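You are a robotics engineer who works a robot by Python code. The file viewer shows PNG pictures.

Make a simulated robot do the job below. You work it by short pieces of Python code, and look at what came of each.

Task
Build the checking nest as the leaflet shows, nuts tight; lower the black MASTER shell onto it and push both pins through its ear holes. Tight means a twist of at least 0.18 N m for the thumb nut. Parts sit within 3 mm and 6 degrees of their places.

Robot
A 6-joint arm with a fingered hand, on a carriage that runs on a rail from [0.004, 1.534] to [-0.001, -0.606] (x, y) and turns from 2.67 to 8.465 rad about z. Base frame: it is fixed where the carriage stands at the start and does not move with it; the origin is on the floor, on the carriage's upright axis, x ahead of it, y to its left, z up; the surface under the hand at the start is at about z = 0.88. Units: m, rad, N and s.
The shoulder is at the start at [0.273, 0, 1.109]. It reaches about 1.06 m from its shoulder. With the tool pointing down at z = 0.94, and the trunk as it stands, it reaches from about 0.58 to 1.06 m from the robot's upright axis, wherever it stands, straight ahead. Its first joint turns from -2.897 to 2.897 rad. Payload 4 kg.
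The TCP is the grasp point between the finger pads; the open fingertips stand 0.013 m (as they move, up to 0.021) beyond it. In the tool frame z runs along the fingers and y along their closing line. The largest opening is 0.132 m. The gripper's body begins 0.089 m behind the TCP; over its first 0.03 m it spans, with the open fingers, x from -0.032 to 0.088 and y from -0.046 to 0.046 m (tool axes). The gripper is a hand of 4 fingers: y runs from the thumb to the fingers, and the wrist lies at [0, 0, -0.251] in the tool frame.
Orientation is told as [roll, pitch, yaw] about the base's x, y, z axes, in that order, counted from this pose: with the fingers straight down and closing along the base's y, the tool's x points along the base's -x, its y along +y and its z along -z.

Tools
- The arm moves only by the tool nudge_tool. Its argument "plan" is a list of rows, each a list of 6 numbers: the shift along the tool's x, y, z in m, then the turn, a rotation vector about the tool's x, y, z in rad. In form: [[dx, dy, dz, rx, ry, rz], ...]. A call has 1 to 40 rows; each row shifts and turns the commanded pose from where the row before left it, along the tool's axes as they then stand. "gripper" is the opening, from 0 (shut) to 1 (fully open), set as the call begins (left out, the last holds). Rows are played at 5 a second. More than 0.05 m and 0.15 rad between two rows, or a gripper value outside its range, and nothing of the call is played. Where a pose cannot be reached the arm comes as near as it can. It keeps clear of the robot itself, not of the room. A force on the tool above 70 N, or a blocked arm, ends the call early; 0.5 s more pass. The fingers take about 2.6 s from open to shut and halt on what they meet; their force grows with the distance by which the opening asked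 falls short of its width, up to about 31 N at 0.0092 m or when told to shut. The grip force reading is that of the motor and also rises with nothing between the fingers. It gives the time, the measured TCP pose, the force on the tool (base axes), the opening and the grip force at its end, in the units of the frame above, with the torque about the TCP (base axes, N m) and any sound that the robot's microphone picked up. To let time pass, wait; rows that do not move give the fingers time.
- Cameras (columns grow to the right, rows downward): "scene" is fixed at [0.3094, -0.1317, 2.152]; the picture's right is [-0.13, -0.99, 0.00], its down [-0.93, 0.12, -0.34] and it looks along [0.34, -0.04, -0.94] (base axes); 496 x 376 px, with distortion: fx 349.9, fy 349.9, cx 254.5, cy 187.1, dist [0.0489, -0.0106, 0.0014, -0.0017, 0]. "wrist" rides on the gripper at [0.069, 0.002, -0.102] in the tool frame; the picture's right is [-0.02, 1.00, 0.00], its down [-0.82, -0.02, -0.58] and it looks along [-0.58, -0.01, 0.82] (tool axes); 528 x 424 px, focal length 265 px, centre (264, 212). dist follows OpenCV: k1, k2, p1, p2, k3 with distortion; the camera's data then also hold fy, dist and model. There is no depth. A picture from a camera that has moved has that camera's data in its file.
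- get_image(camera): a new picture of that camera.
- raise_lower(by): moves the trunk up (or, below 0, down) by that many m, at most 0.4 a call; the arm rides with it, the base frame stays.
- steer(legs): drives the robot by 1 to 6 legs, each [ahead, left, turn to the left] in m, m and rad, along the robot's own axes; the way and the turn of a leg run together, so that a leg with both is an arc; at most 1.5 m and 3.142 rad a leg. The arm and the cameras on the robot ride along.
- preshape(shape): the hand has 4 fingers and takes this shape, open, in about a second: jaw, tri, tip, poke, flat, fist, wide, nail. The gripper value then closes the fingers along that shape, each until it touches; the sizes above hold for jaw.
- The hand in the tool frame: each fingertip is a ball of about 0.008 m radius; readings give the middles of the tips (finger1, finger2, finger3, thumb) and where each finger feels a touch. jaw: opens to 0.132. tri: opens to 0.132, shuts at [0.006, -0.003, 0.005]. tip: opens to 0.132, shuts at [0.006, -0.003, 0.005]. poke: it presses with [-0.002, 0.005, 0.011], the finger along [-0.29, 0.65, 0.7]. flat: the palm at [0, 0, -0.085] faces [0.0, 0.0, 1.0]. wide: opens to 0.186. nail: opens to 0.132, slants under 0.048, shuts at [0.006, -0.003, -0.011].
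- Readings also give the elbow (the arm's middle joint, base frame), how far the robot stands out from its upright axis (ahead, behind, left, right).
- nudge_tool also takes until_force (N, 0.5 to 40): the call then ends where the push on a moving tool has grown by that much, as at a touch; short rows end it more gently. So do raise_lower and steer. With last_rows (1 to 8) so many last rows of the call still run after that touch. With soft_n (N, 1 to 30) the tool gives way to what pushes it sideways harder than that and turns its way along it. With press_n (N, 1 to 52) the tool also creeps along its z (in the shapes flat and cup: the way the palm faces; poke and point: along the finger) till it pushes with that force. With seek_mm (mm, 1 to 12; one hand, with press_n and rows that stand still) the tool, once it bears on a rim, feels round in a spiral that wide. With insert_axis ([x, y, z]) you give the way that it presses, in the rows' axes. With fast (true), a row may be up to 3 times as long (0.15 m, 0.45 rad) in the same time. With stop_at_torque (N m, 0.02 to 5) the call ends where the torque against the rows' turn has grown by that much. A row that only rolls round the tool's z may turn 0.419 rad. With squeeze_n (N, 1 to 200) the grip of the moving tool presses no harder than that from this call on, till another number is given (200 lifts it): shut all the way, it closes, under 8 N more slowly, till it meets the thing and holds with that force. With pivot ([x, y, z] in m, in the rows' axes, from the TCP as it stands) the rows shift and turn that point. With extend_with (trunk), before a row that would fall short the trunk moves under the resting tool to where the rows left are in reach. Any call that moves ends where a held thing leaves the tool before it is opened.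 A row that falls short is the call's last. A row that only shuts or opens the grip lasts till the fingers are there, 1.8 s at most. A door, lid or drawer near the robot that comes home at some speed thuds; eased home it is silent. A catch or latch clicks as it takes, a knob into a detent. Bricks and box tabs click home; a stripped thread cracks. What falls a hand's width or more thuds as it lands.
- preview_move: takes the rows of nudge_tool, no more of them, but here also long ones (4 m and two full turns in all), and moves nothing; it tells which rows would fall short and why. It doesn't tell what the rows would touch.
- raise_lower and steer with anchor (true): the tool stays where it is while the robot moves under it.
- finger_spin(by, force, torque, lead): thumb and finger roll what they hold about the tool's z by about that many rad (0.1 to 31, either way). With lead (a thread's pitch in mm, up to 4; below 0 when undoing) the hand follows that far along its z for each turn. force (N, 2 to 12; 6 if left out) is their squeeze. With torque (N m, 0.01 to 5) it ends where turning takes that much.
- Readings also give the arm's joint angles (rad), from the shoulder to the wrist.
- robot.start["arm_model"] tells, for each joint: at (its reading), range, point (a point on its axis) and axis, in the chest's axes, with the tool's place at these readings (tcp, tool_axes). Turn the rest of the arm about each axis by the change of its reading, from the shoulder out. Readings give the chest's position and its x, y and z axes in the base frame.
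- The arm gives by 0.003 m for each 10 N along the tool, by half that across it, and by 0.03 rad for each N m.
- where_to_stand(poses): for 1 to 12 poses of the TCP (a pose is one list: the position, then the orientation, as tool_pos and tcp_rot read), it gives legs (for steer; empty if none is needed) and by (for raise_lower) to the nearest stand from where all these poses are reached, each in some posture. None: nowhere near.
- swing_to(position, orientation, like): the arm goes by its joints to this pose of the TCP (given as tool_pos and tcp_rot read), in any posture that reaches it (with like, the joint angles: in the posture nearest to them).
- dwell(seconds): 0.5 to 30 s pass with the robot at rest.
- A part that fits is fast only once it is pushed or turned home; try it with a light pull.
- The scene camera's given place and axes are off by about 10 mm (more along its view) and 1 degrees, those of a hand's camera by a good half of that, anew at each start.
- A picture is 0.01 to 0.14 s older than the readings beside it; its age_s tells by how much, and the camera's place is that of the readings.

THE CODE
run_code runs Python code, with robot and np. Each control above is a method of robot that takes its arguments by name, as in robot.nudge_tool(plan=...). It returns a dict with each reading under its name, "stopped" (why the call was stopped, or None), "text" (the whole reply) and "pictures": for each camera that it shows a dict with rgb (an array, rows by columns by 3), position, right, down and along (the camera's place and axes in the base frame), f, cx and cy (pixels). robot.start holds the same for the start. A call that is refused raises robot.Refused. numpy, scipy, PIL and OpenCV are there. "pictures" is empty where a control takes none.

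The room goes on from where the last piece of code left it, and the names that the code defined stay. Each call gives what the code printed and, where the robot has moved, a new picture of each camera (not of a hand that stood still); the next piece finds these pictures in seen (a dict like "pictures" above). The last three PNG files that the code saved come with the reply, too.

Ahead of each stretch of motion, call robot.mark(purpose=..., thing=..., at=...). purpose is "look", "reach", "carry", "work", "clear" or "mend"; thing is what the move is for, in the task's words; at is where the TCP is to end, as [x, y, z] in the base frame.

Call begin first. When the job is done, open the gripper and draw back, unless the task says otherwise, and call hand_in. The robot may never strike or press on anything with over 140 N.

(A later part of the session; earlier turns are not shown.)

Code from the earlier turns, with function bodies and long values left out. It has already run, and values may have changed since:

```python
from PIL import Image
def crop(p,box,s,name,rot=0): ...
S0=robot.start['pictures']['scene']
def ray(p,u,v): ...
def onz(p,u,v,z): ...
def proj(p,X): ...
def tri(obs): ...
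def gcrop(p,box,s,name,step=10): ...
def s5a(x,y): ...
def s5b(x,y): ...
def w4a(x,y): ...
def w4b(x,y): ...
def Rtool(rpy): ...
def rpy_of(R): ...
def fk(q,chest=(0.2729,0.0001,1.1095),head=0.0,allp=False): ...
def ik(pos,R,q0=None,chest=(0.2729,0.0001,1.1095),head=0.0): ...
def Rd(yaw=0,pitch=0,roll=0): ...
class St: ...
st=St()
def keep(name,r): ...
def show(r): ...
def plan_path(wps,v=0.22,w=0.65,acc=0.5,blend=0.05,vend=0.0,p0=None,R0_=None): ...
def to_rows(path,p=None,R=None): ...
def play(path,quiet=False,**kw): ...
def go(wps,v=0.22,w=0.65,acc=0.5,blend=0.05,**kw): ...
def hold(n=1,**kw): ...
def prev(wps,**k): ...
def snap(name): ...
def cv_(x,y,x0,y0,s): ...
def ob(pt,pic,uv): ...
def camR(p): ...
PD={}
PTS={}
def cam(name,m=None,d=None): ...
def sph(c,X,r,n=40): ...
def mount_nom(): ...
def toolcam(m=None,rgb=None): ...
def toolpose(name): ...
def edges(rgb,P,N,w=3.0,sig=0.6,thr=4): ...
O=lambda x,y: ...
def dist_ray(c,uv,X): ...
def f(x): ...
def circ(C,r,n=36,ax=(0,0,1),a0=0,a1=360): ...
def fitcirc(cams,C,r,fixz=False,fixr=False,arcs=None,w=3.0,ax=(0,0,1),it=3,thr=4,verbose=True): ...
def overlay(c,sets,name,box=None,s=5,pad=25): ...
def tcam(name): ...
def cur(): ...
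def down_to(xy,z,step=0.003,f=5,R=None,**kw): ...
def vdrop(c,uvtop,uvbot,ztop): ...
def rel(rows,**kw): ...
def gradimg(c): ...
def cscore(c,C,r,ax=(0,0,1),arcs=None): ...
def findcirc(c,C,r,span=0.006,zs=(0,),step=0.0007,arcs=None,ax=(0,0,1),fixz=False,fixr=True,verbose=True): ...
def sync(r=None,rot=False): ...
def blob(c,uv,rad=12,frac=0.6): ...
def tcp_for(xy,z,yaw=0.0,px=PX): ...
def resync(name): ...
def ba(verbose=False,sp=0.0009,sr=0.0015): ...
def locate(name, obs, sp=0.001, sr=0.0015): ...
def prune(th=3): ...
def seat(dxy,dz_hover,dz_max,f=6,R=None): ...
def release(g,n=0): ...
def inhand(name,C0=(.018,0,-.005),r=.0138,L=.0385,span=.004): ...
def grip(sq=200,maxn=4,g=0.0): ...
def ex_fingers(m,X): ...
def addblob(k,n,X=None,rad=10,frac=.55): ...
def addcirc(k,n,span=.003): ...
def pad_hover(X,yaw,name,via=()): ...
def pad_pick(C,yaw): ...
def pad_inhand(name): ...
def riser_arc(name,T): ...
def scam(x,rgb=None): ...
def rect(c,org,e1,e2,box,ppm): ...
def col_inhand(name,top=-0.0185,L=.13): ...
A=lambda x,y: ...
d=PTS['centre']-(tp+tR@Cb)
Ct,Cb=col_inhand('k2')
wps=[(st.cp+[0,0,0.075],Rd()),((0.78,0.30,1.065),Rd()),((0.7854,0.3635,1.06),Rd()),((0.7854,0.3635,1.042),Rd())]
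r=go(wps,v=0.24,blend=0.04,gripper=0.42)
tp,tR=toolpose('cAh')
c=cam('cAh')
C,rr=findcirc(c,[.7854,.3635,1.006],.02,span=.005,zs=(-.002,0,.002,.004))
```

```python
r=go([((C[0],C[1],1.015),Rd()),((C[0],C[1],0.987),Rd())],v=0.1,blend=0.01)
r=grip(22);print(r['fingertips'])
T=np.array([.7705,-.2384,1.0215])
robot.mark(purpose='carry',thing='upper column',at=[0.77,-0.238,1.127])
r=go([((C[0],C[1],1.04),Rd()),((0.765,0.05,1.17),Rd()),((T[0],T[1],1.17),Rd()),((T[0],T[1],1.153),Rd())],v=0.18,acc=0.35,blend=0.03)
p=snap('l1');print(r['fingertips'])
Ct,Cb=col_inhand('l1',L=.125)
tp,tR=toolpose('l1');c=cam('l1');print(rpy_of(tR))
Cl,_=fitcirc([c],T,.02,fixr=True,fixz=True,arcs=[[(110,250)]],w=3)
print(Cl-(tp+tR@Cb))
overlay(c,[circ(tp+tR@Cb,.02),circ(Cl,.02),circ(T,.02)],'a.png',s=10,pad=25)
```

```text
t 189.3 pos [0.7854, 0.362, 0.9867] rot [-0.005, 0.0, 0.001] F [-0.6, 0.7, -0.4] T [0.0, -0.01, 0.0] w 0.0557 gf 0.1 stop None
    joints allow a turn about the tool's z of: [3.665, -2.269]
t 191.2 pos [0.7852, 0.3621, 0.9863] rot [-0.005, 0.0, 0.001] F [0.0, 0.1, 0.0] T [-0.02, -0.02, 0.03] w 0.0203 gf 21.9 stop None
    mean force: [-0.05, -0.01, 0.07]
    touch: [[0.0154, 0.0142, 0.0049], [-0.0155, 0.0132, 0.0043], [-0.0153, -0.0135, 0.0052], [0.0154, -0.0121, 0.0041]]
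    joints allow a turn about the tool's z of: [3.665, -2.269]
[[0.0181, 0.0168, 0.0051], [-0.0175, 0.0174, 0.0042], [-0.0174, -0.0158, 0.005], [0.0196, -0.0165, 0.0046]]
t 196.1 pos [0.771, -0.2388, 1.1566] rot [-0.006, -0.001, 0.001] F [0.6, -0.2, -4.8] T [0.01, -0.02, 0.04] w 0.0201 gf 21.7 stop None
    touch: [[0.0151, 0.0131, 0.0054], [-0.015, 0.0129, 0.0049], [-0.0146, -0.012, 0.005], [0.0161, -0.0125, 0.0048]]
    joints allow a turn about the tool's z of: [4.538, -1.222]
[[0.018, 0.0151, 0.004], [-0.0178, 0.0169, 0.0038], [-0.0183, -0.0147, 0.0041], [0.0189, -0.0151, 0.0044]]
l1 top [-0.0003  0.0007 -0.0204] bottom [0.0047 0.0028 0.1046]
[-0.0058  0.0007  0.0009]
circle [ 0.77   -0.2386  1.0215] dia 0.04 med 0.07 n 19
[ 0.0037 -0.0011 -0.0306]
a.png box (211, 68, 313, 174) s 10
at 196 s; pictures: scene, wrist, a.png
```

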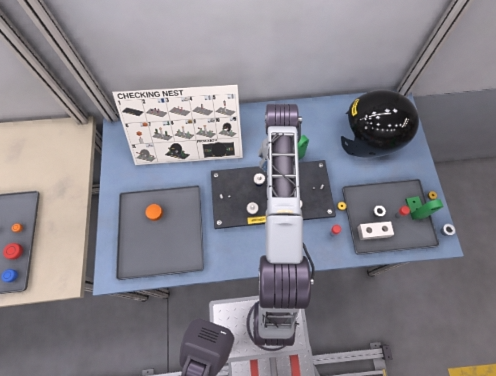

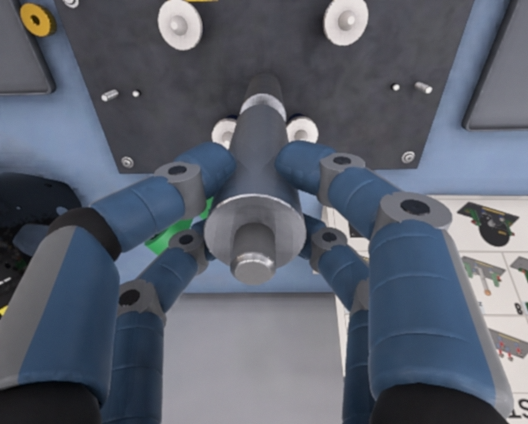

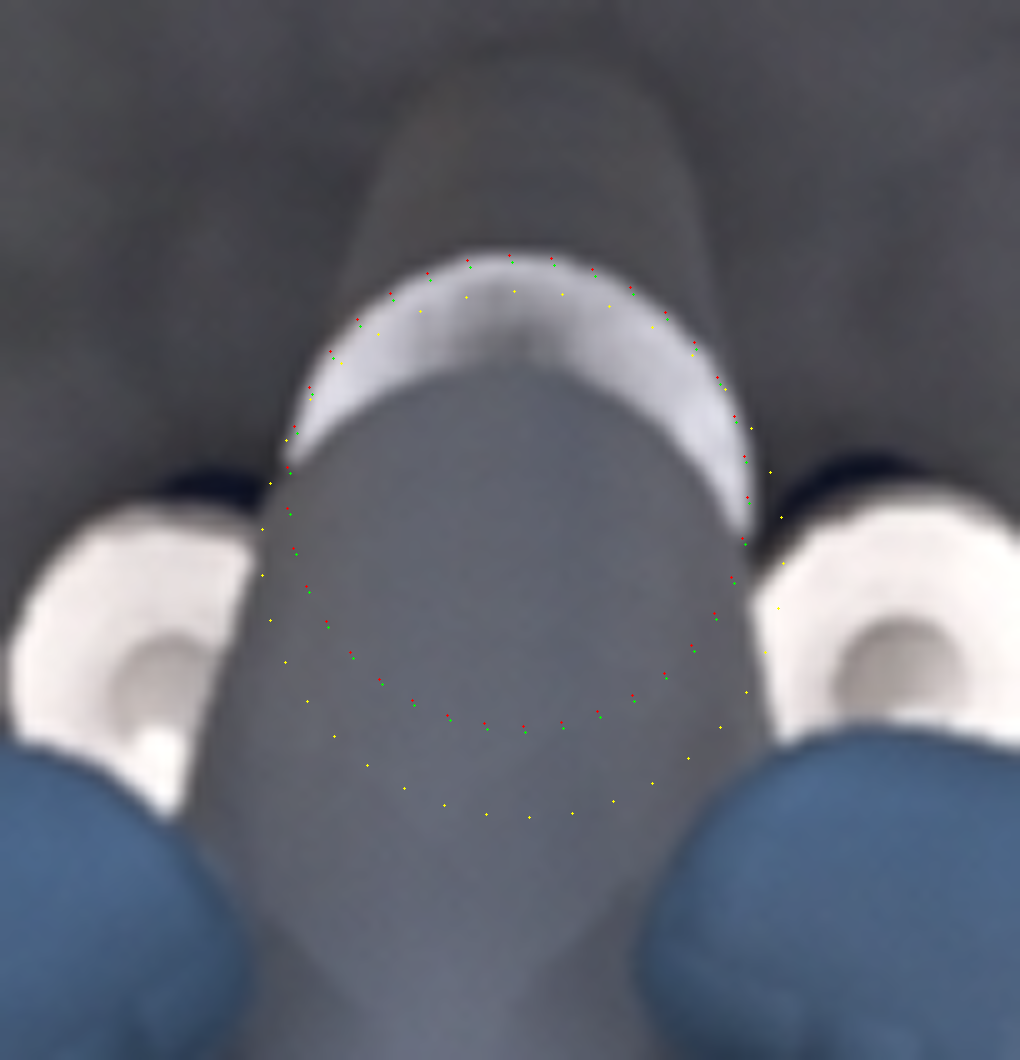

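```python
Cb,_=fitcirc([tcam('l1')],[-.0005,.001,.1046],.02,fixr=True,fixz=True,arcs=[[(-60,60)]],w=2.5)
d=Cl-(tp+tR@Cb);print(d)
overlay(c,[circ(tp+tR@Cb,.02),circ(Cl,.02)],'a.png',s=8,pad=10)
if np.abs(d[:2]).max()<0.003:
    robot.mark(purpose='work',thing='upper column',at=[0.77,-0.238,1.127])
    r=seat(d[:2],0.011,0.038,f=9)
    p=snap('l2');tp,tR=toolpose('l2');Ct,Cb=col_inhand('l2',L=.125);print(tp+tR@Ct)
```

```text
circle [-0.0002  0.0006  0.1046] dia 0.04 med 0.16 n 16
[-0.0012  0.0011 -0.0306]
a.png box (224, 83, 295, 165) s 8
t 198.8 pos [0.7696, -0.2382, 1.13] rot [-0.006, -0.002, 0.001] F [-0.9, 0.0, -2.0] T [0.01, -0.01, 0.02] w 0.0203 gf 22.3 stop stopped in row 11: the force on the tool changed by as much as was asked; the commanded pose now lies on the row's line, as far along as the tool got
    touch: [[0.0153, 0.0128, 0.005], [-0.0144, 0.0125, 0.005], [-0.0138, -0.0115, 0.0056], [0.0161, -0.0125, 0.0047]]
    joints allow a turn about the tool's z of: [4.538, -1.222]
    stopped in row 11: the force on the tool changed by as much as was asked; the commanded pose now lies on the row's line, as far along as the tool got
l2 top [-0.0004  0.0005 -0.0205] bottom [0.0001 0.0007 0.1045]
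[ 0.7692 -0.2379  1.1508]
at 199 s; pictures: scene, wrist, a.png
```

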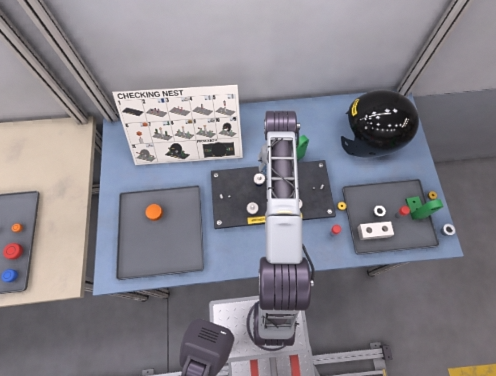

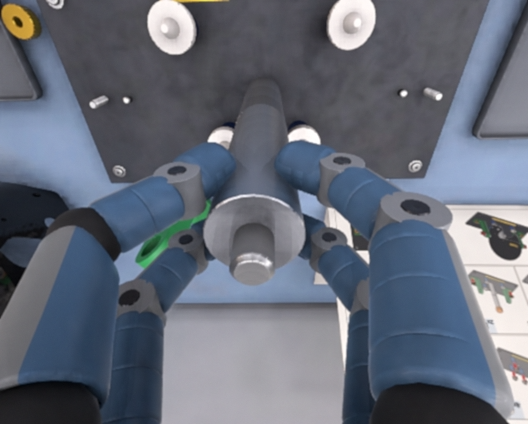

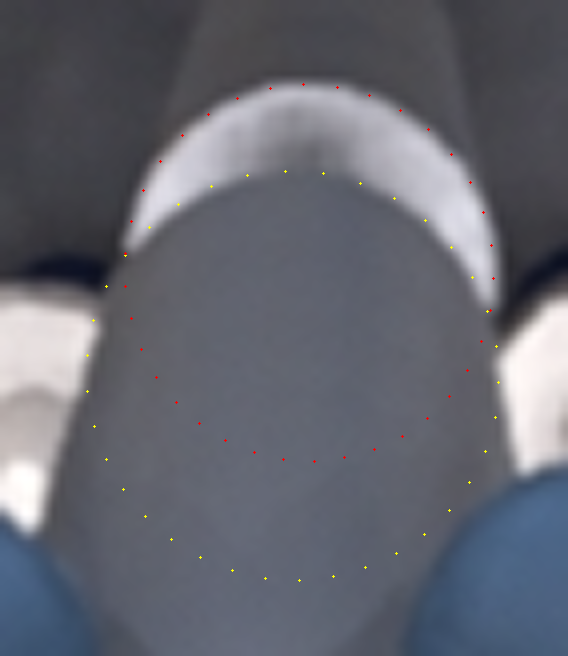

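```python
r=hold(5,press_n=14)
p=snap('l3');tp,tR=toolpose('l3');Ct,Cb=col_inhand('l3',L=.125);print(tp+tR@Ct)
c=cam('l3')
for k in('dowelL','studL','dowelR'): addblob(k,'l3',rad=7,frac=.75)
print([proj(c,PTS[k])[0] for k in('screwTL',)])
Image.fromarray(np.hstack([overlay(cam(n),[np.array([PTS['centre']])],None,box=(225,65,300,150),s=9) for n in('l2','l3')])).save('a.png')
O1,ro=fitcirc([cam('leaf1'),cam('cAh'),cam('r3h')],onz(cam('leaf1'),*cv_(1036,232,230,0,5),.912),.027,w=5)
overlay(cam('cAh'),[circ(O1,ro),circ([O1[0],O1[1],.885],ro)],'b.png',s=7)
```

```text
t 200.3 pos [0.7697, -0.2383, 1.1296] rot [-0.005, -0.005, 0.003] F [-0.8, 0.8, 8.9] T [0.02, -0.04, 0.02] w 0.0204 gf 22.5 stop None
    mean force: [-0.9, 0.11, 7.77]
    touch: [[0.0149, 0.0131, 0.0058], [-0.015, 0.0134, 0.0057], [-0.0142, -0.0124, 0.0061], [0.0155, -0.0126, 0.0043]]
    joints allow a turn about the tool's z of: [4.538, -1.222]
l3 top [-0.0006  0.0005 -0.0208] bottom [0.0002 0.0009 0.1042]
[ 0.77   -0.2383  1.1512]
dowelL l3 [403.8  92.3] [0.6 0.6]
studL l3 [438.9  95.5] [0.7 0.6]
dowelR l3 [125.4  99.4] [-0.5  0.9]
[array([415.6152, 165.6422])]
circle [0.7383 0.2009 0.91  ] dia 0.0563 med 0.12 n 121
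b.png box (0, 0, 126, 128) s 7
at 200 s; pictures: scene, wrist, a.png, b.png
```

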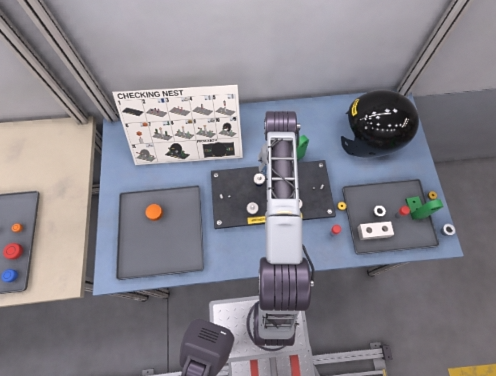

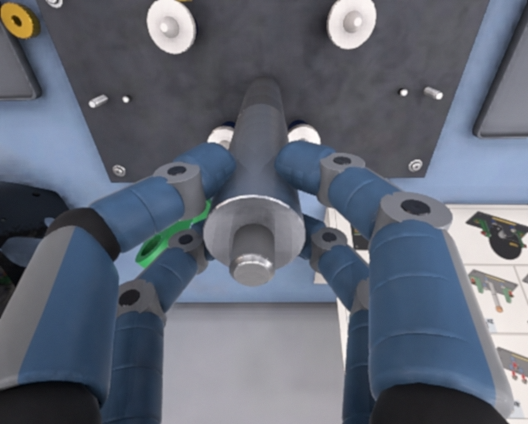

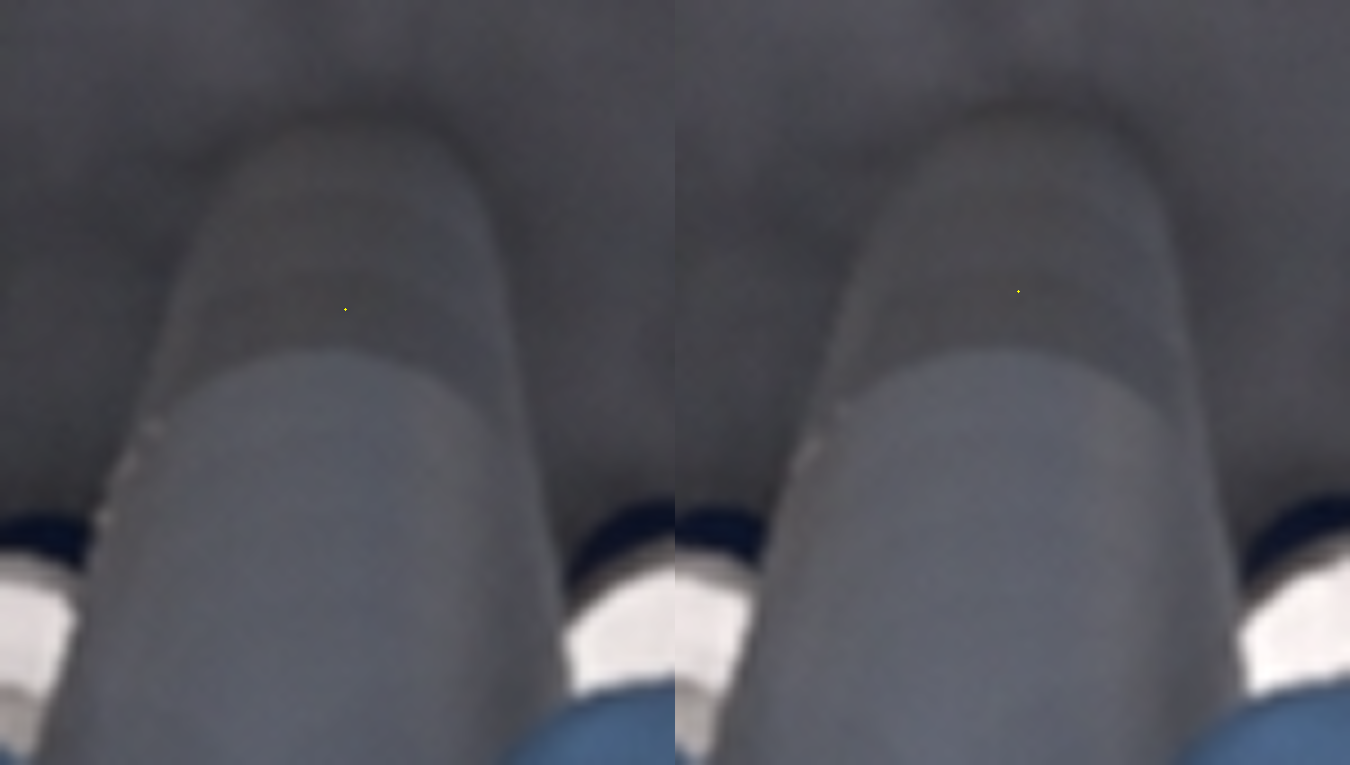

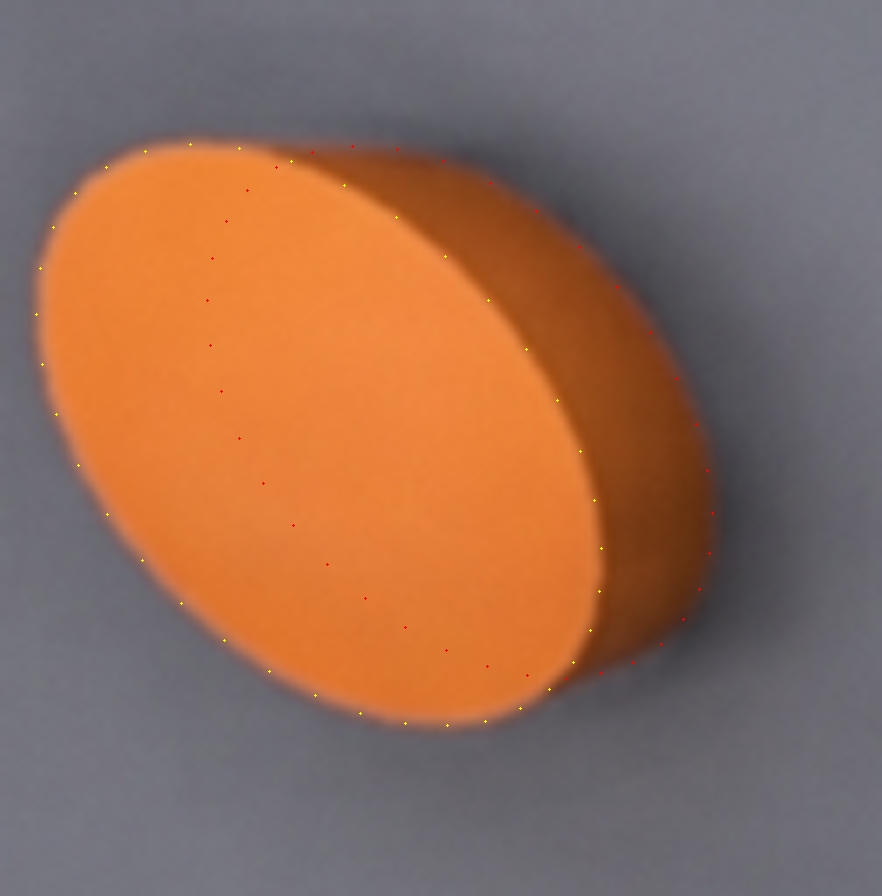

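```python
robot.mark(purpose='clear',thing='upper column',at=[0.77,-0.238,1.2])
r=rel([[0,0,-0.002]]*2+[[0,0,0]]*2,gripper=0.52)
p=snap('l4');resync('l4');c=cam('l4');CT,_=findcirc(c,[.77,-.238,1.15],.02,span=.002,zs=(-.002,0,.002))
robot.mark(purpose='reach',thing='orange crown pad',at=[0.738,0.201,0.903])
r=go([(st.cp+[0,0,0.075],Rd()),((0.76,-0.10,1.195),Rd()),((O1[0],O1[1],1.0),Rd()),((O1[0],O1[1],0.945),Rd())],v=0.24,blend=0.045)
p=snap('oh');resync('oh');tp,tR=toolpose('oh')
c=cam('oh');C,rr=findcirc(c,O1,.028,span=.005,fixz=True,fixr=False);print(tR.T@(C-tp))
```

```text
t 201.6 pos [0.7699, -0.2385, 1.1287] rot [-0.006, 0.0, 0.002] F [-0.4, 0.4, -0.4] T [0.01, -0.01, 0.0] w 0.0563 gf 0.1 stop None
    mean force: [0.2, -0.35, 0.89]
    joints allow a turn about the tool's z of: [4.538, -1.222]
circle [ 0.7693 -0.2378  1.1504] dia 0.04 med 0.17 n 39
t 205.3 pos [0.7387, 0.2041, 0.9455] rot [0.001, -0.002, 0.002] F [-0.3, -0.1, -0.3] T [-0.04, -0.02, -0.02] w 0.0681 gf 0.1 stop None
    joints allow a turn about the tool's z of: [3.84, -2.094]
circle [0.7385 0.2005 0.91  ] dia 0.0561 med 0.17 n 47
[ 0.0002 -0.0023  0.0345]
at 205 s; pictures: scene, wrist
```

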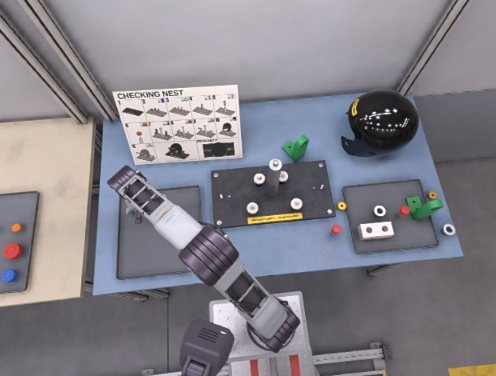

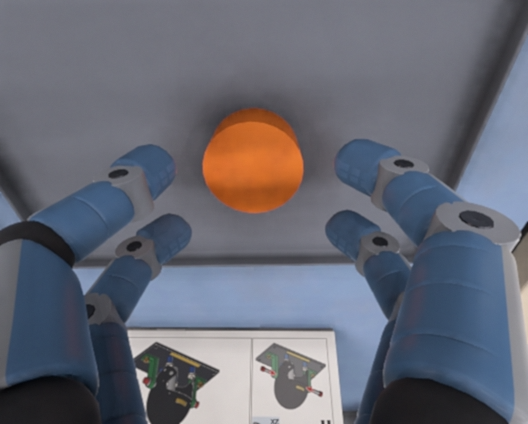

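```python
r=go([((C[0],C[1],0.925),Rd()),((C[0],C[1],0.904),Rd())],v=0.1,blend=0.01)
r=grip(15);print(r['fingertips'])
T=np.array([.7697,-.238,1.150])
robot.mark(purpose='carry',thing='orange crown pad',at=[0.77,-0.238,1.169])
r=go([((C[0],C[1],0.97),Rd()),((0.76,-0.10,1.21),Rd()),((T[0],T[1],1.21),Rd()),((T[0],T[1],1.197),Rd())],v=0.22,acc=0.4,blend=0.035)
p=snap('m1');print(r['fingertips']);tp,tR=toolpose('m1');print(tp,rpy_of(tR))
c=tcam('m1');Ch,_=findcirc(c,[0,0,-.006],.028,span=.002,zs=(-.002,0,.002))
c=cam('m1');Cl,_=fitcirc([c],T,.02,fixr=True,fixz=True,arcs=[[(130,230)]],w=3)
Cj,_=fitcirc([c],[T[0],T[1],1.023],.02,fixr=True,fixz=True,arcs=[[(110,250)]],w=3,thr=2)
overlay(c,[circ(tp+tR@(Ch+[0,0,.025]),.028),circ(T,.02),circ(Cj,.02)],'a.png',s=8,pad=15)
```

```text
t 206.6 pos [0.7377, 0.1996, 0.9055] rot [0.001, -0.002, 0.002] F [1.0, 0.6, 0.8] T [0.0, 0.02, -0.02] w 0.0681 gf 0.1 stop None
    joints allow a turn about the tool's z of: [3.84, -2.094]
t 208.3 pos [0.7376, 0.1996, 0.9053] rot [0.001, -0.002, 0.002] F [0.4, -0.5, -0.5] T [-0.02, -0.01, -0.01] w 0.0379 gf 13.3 stop None
    mean force: [0.09, 0.1, 0.17]
    touch: [[0.0174, 0.0229, 0.0049], [-0.0147, 0.0235, 0.0046], [-0.0164, -0.0212, 0.0057], [0.0161, -0.0229, 0.0047]]
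    joints allow a turn about the tool's z of: [3.84, -2.094]
[[0.0182, 0.0279, 0.0047], [-0.0181, 0.0275, 0.0039], [-0.0181, -0.0263, 0.0049], [0.0187, -0.0268, 0.0051]]
t 212.1 pos [0.7683, -0.2387, 1.1981] rot [0.003, 0.0, 0.002] F [0.3, 0.4, -0.8] T [-0.01, 0.0, 0.03] w 0.0378 gf 15.0 stop None
    touch: [[0.0169, 0.0227, 0.0046], [-0.0158, 0.024, 0.0049], [-0.0166, -0.0215, 0.0048], [0.0149, -0.0231, 0.005]]
    joints allow a turn about the tool's z of: [4.538, -1.222]
[[0.0182, 0.0279, 0.0047], [-0.0181, 0.0275, 0.0039], [-0.0181, -0.0263, 0.0049], [0.0187, -0.0268, 0.0051]]
[ 0.769  -0.2397  1.1971] [ 0.0023 -0.0019  0.001 ]
circle [-0.0002  0.0012 -0.0055] dia 0.056 med 0.24 n 47
circle [ 0.7691 -0.2377  1.15  ] dia 0.04 med 0.06 n 9
circle [ 0.7698 -0.2383  1.023 ] dia 0.04 med 0.15 n 17
a.png box (188, 70, 327, 242) s 8
at 212 s; pictures: scene, wrist, a.png
```

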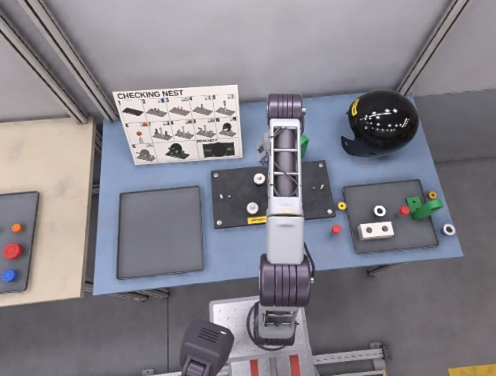

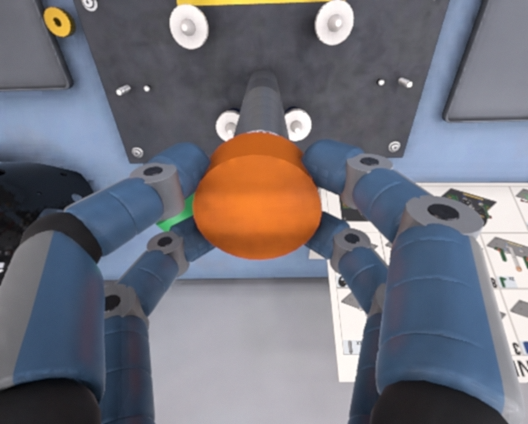

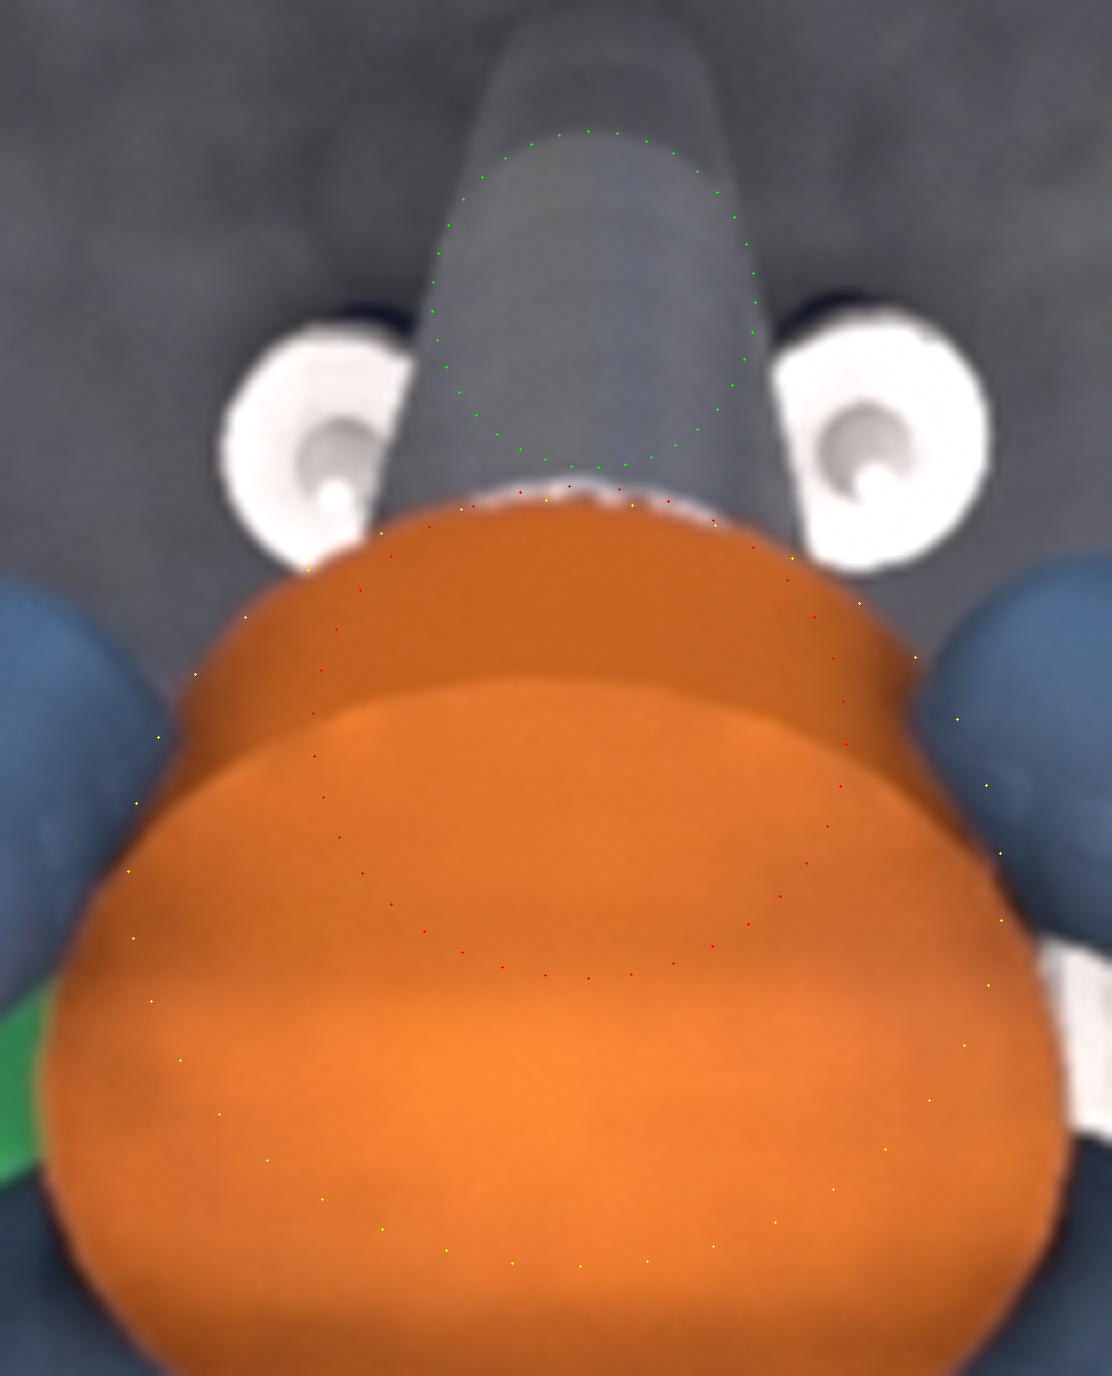

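```python
robot.mark(purpose='work',thing='orange crown pad',at=[0.769,-0.238,1.17])
r=seat([0.0,.0006],0.008,0.035,f=8)
p=snap('m2');c=cam('m2');CR,_=findcirc(c,[.7695,-.238,1.175],.028,span=.002,zs=(-.002,0,.002,.006))
ims=[robot.get_image(camera='scene')['pictures']['scene']['rgb'].astype(float) for i in range(4)]
S3=scam(st.sx,np.mean(ims,0).astype(np.uint8))
gcrop(scam(st.sx,S0['rgb']),(270,125,320,170),24,'a.png',5)
gcrop(S3,(325,175,465,260),11,'b.png',10)
gcrop(cam('j1'),(170,295,300,424),8,'c.png',10)
```

```text
t 214.7 pos [0.7689, -0.2397, 1.1731] rot [0.003, -0.002, 0.002] F [0.2, -0.5, 1.2] T [0.0, 0.0, -0.03] w 0.0386 gf 15.6 stop stopped in row 11: the force on the tool changed by as much as was asked; the commanded pose now lies on the row's line, as far along as the tool got
    touch: [[0.0173, 0.0231, 0.0048], [-0.0143, 0.0236, 0.0054], [-0.0173, -0.0211, 0.0053], [0.0153, -0.0239, 0.0052]]
    joints allow a turn about the tool's z of: [4.538, -1.222]
    stopped in row 11: the force on the tool changed by as much as was asked; the commanded pose now lies on the row's line, as far along as the tool got
circle [ 0.7697 -0.2371  1.1783] dia 0.056 med 0.24 n 45
at 215 s; pictures: scene, wrist, a.png, b.png, c.png
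```

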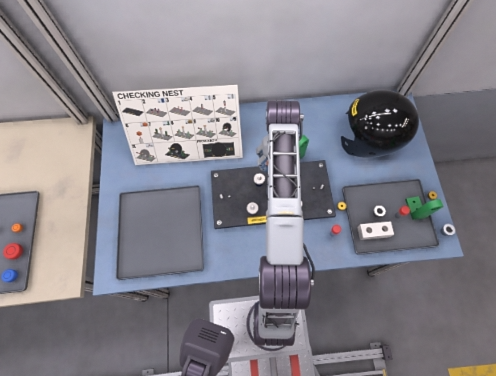

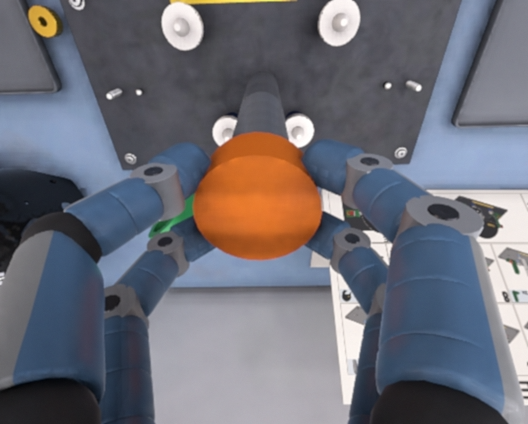

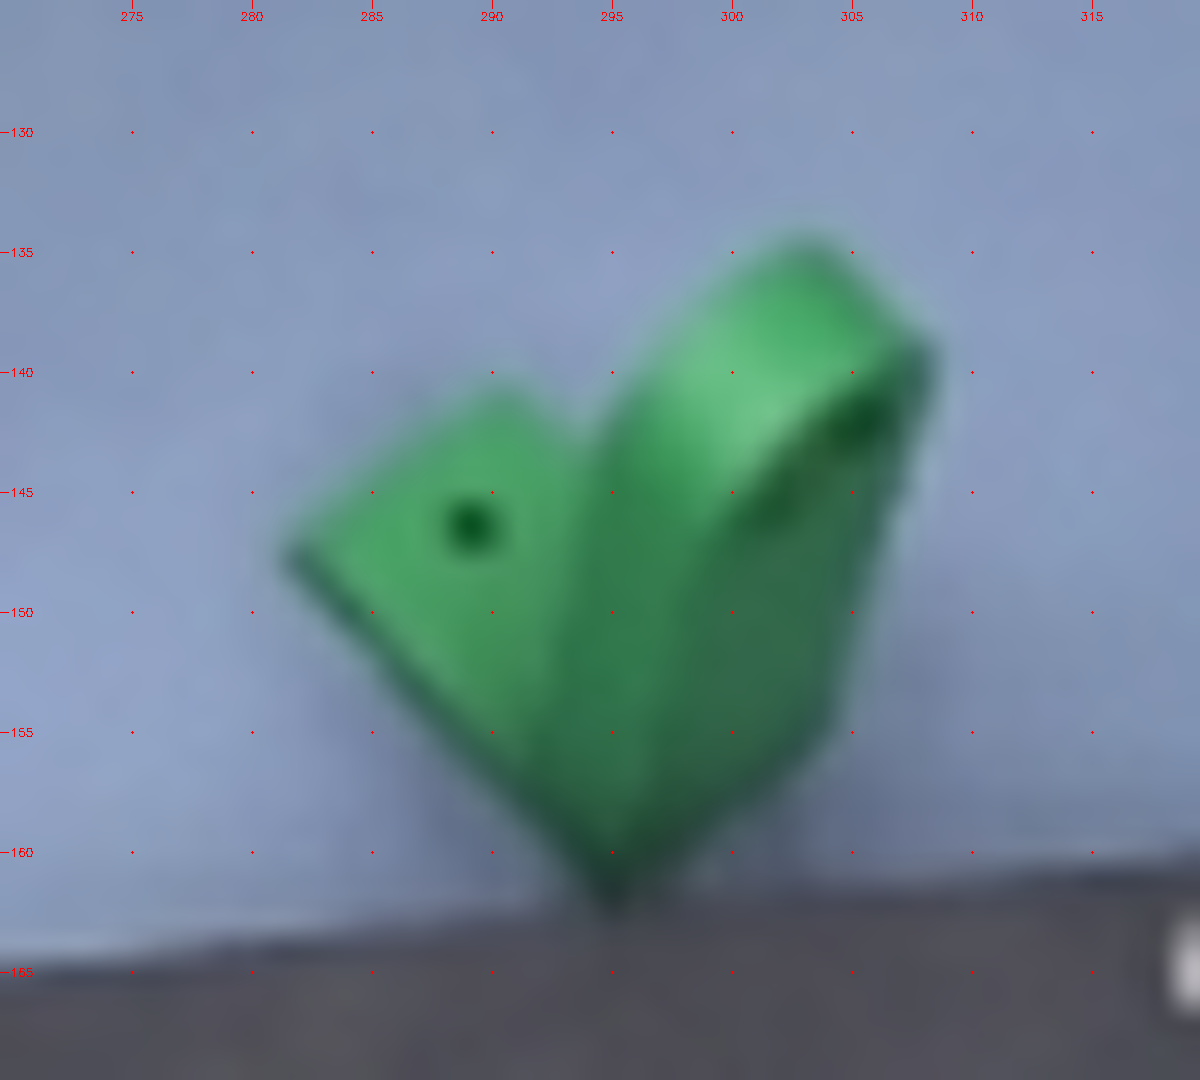

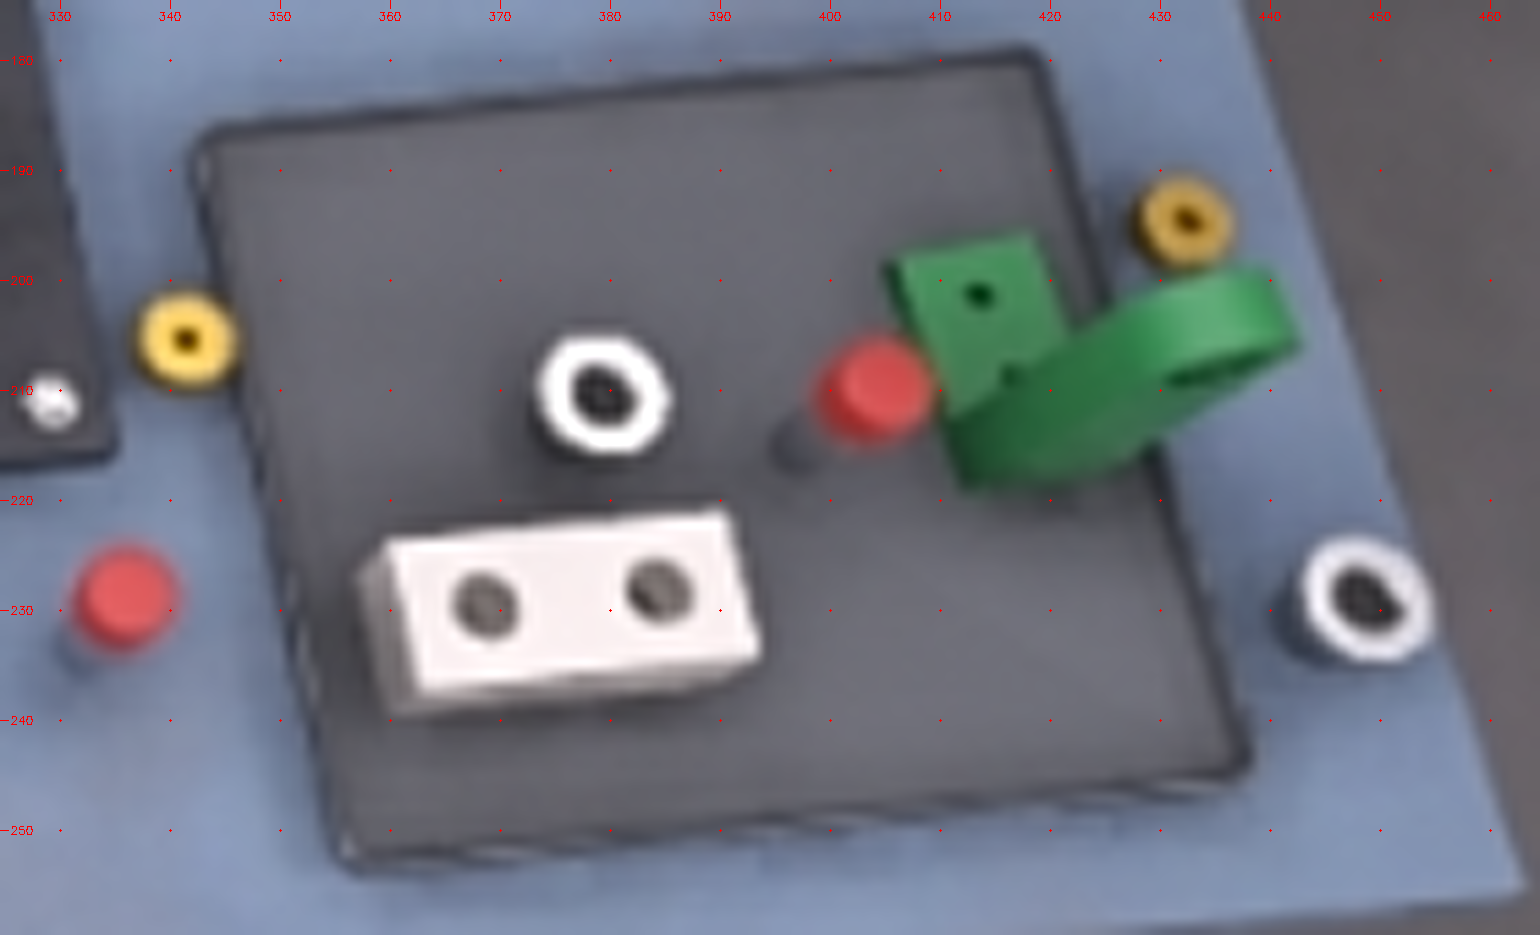

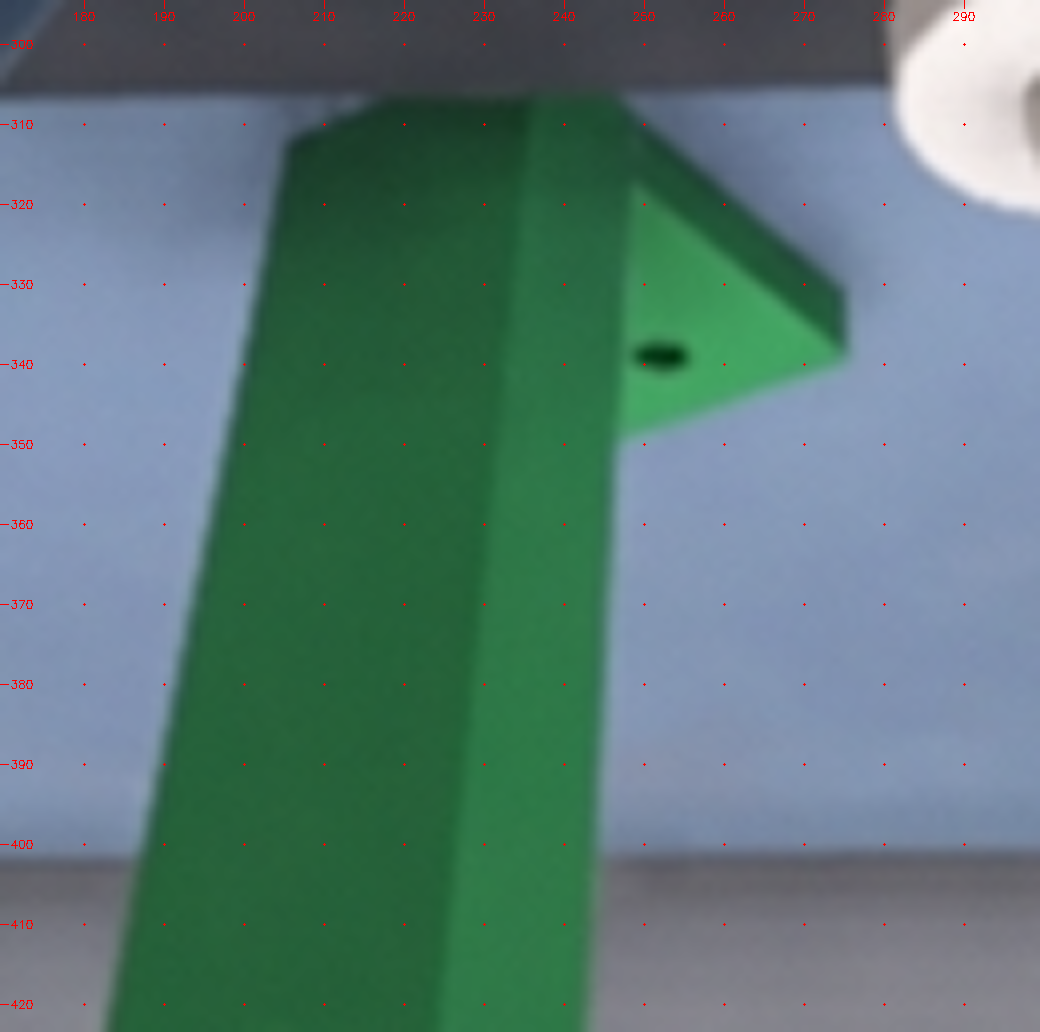

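```python
r=hold(6,press_n=20,squeeze_n=28)
p=snap('m3');c=cam('m3');CR,_=findcirc(c,[.7695,-.238,1.177],.028,span=.002,zs=(-.004,-.002,0,.002))
for n in('m1','m2','m3','l3'):
    c=cam(n);a=blob(c,proj(c,PTS['dowelL'])[0],7,.75);b=blob(c,proj(c,PTS['dowelR'])[0],7,.75)
    pa,pb=proj(c,[PTS['dowelL'],PTS['dowelR']]);print(n,c['position'][2],'true cam z',.904+(c['position'][2]-.904)*np.linalg.norm(pa-pb)/np.linalg.norm(a-b))
```

```text
t 216.1 pos [0.7689, -0.2382, 1.1726] rot [0.002, -0.006, 0.001] F [0.9, -0.8, 17.2] T [-0.02, 0.06, 0.0] w 0.0386 gf 28.2 stop None
    mean force: [0.86, -0.31, 14.84]
    touch: [[0.0174, 0.0233, 0.0034], [-0.0149, 0.0239, 0.0038], [-0.017, -0.0209, 0.0031], [0.0157, -0.0222, 0.0044]]
    joints allow a turn about the tool's z of: [4.538, -1.222]
circle [ 0.769  -0.238   1.1787] dia 0.056 med 0.21 n 45
m1 1.2963183735833708 true cam z 1.2966774148689042
m2 1.2721230322230297 true cam z 1.2709242482302097
m3 1.2706257561549419 true cam z 1.2694193361280373
l3 1.2294912258006647 true cam z 1.2282107713397175
at 216 s; pictures: scene, wrist
```

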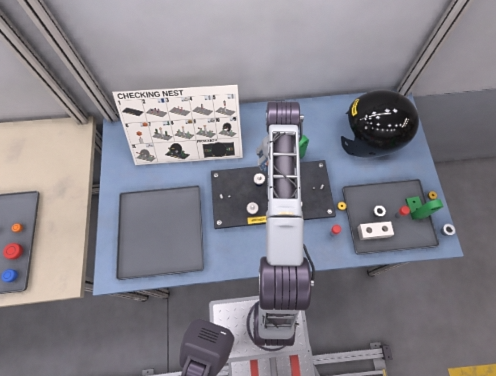

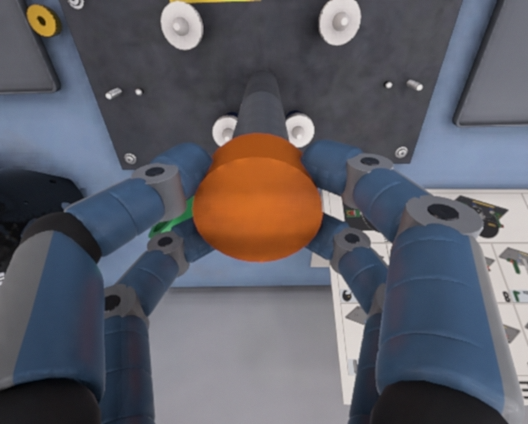

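```python
gcrop(cam('l2'),(120,190,230,280),12,'a.png',10)
gcrop(cam('g3'),(130,235,260,424),6,'b.png',10)
gcrop(cam('c1'),(0,190,110,320),9,'c.png',10)
```

```text
at 216 s; pictures: a.png, b.png, c.png
```

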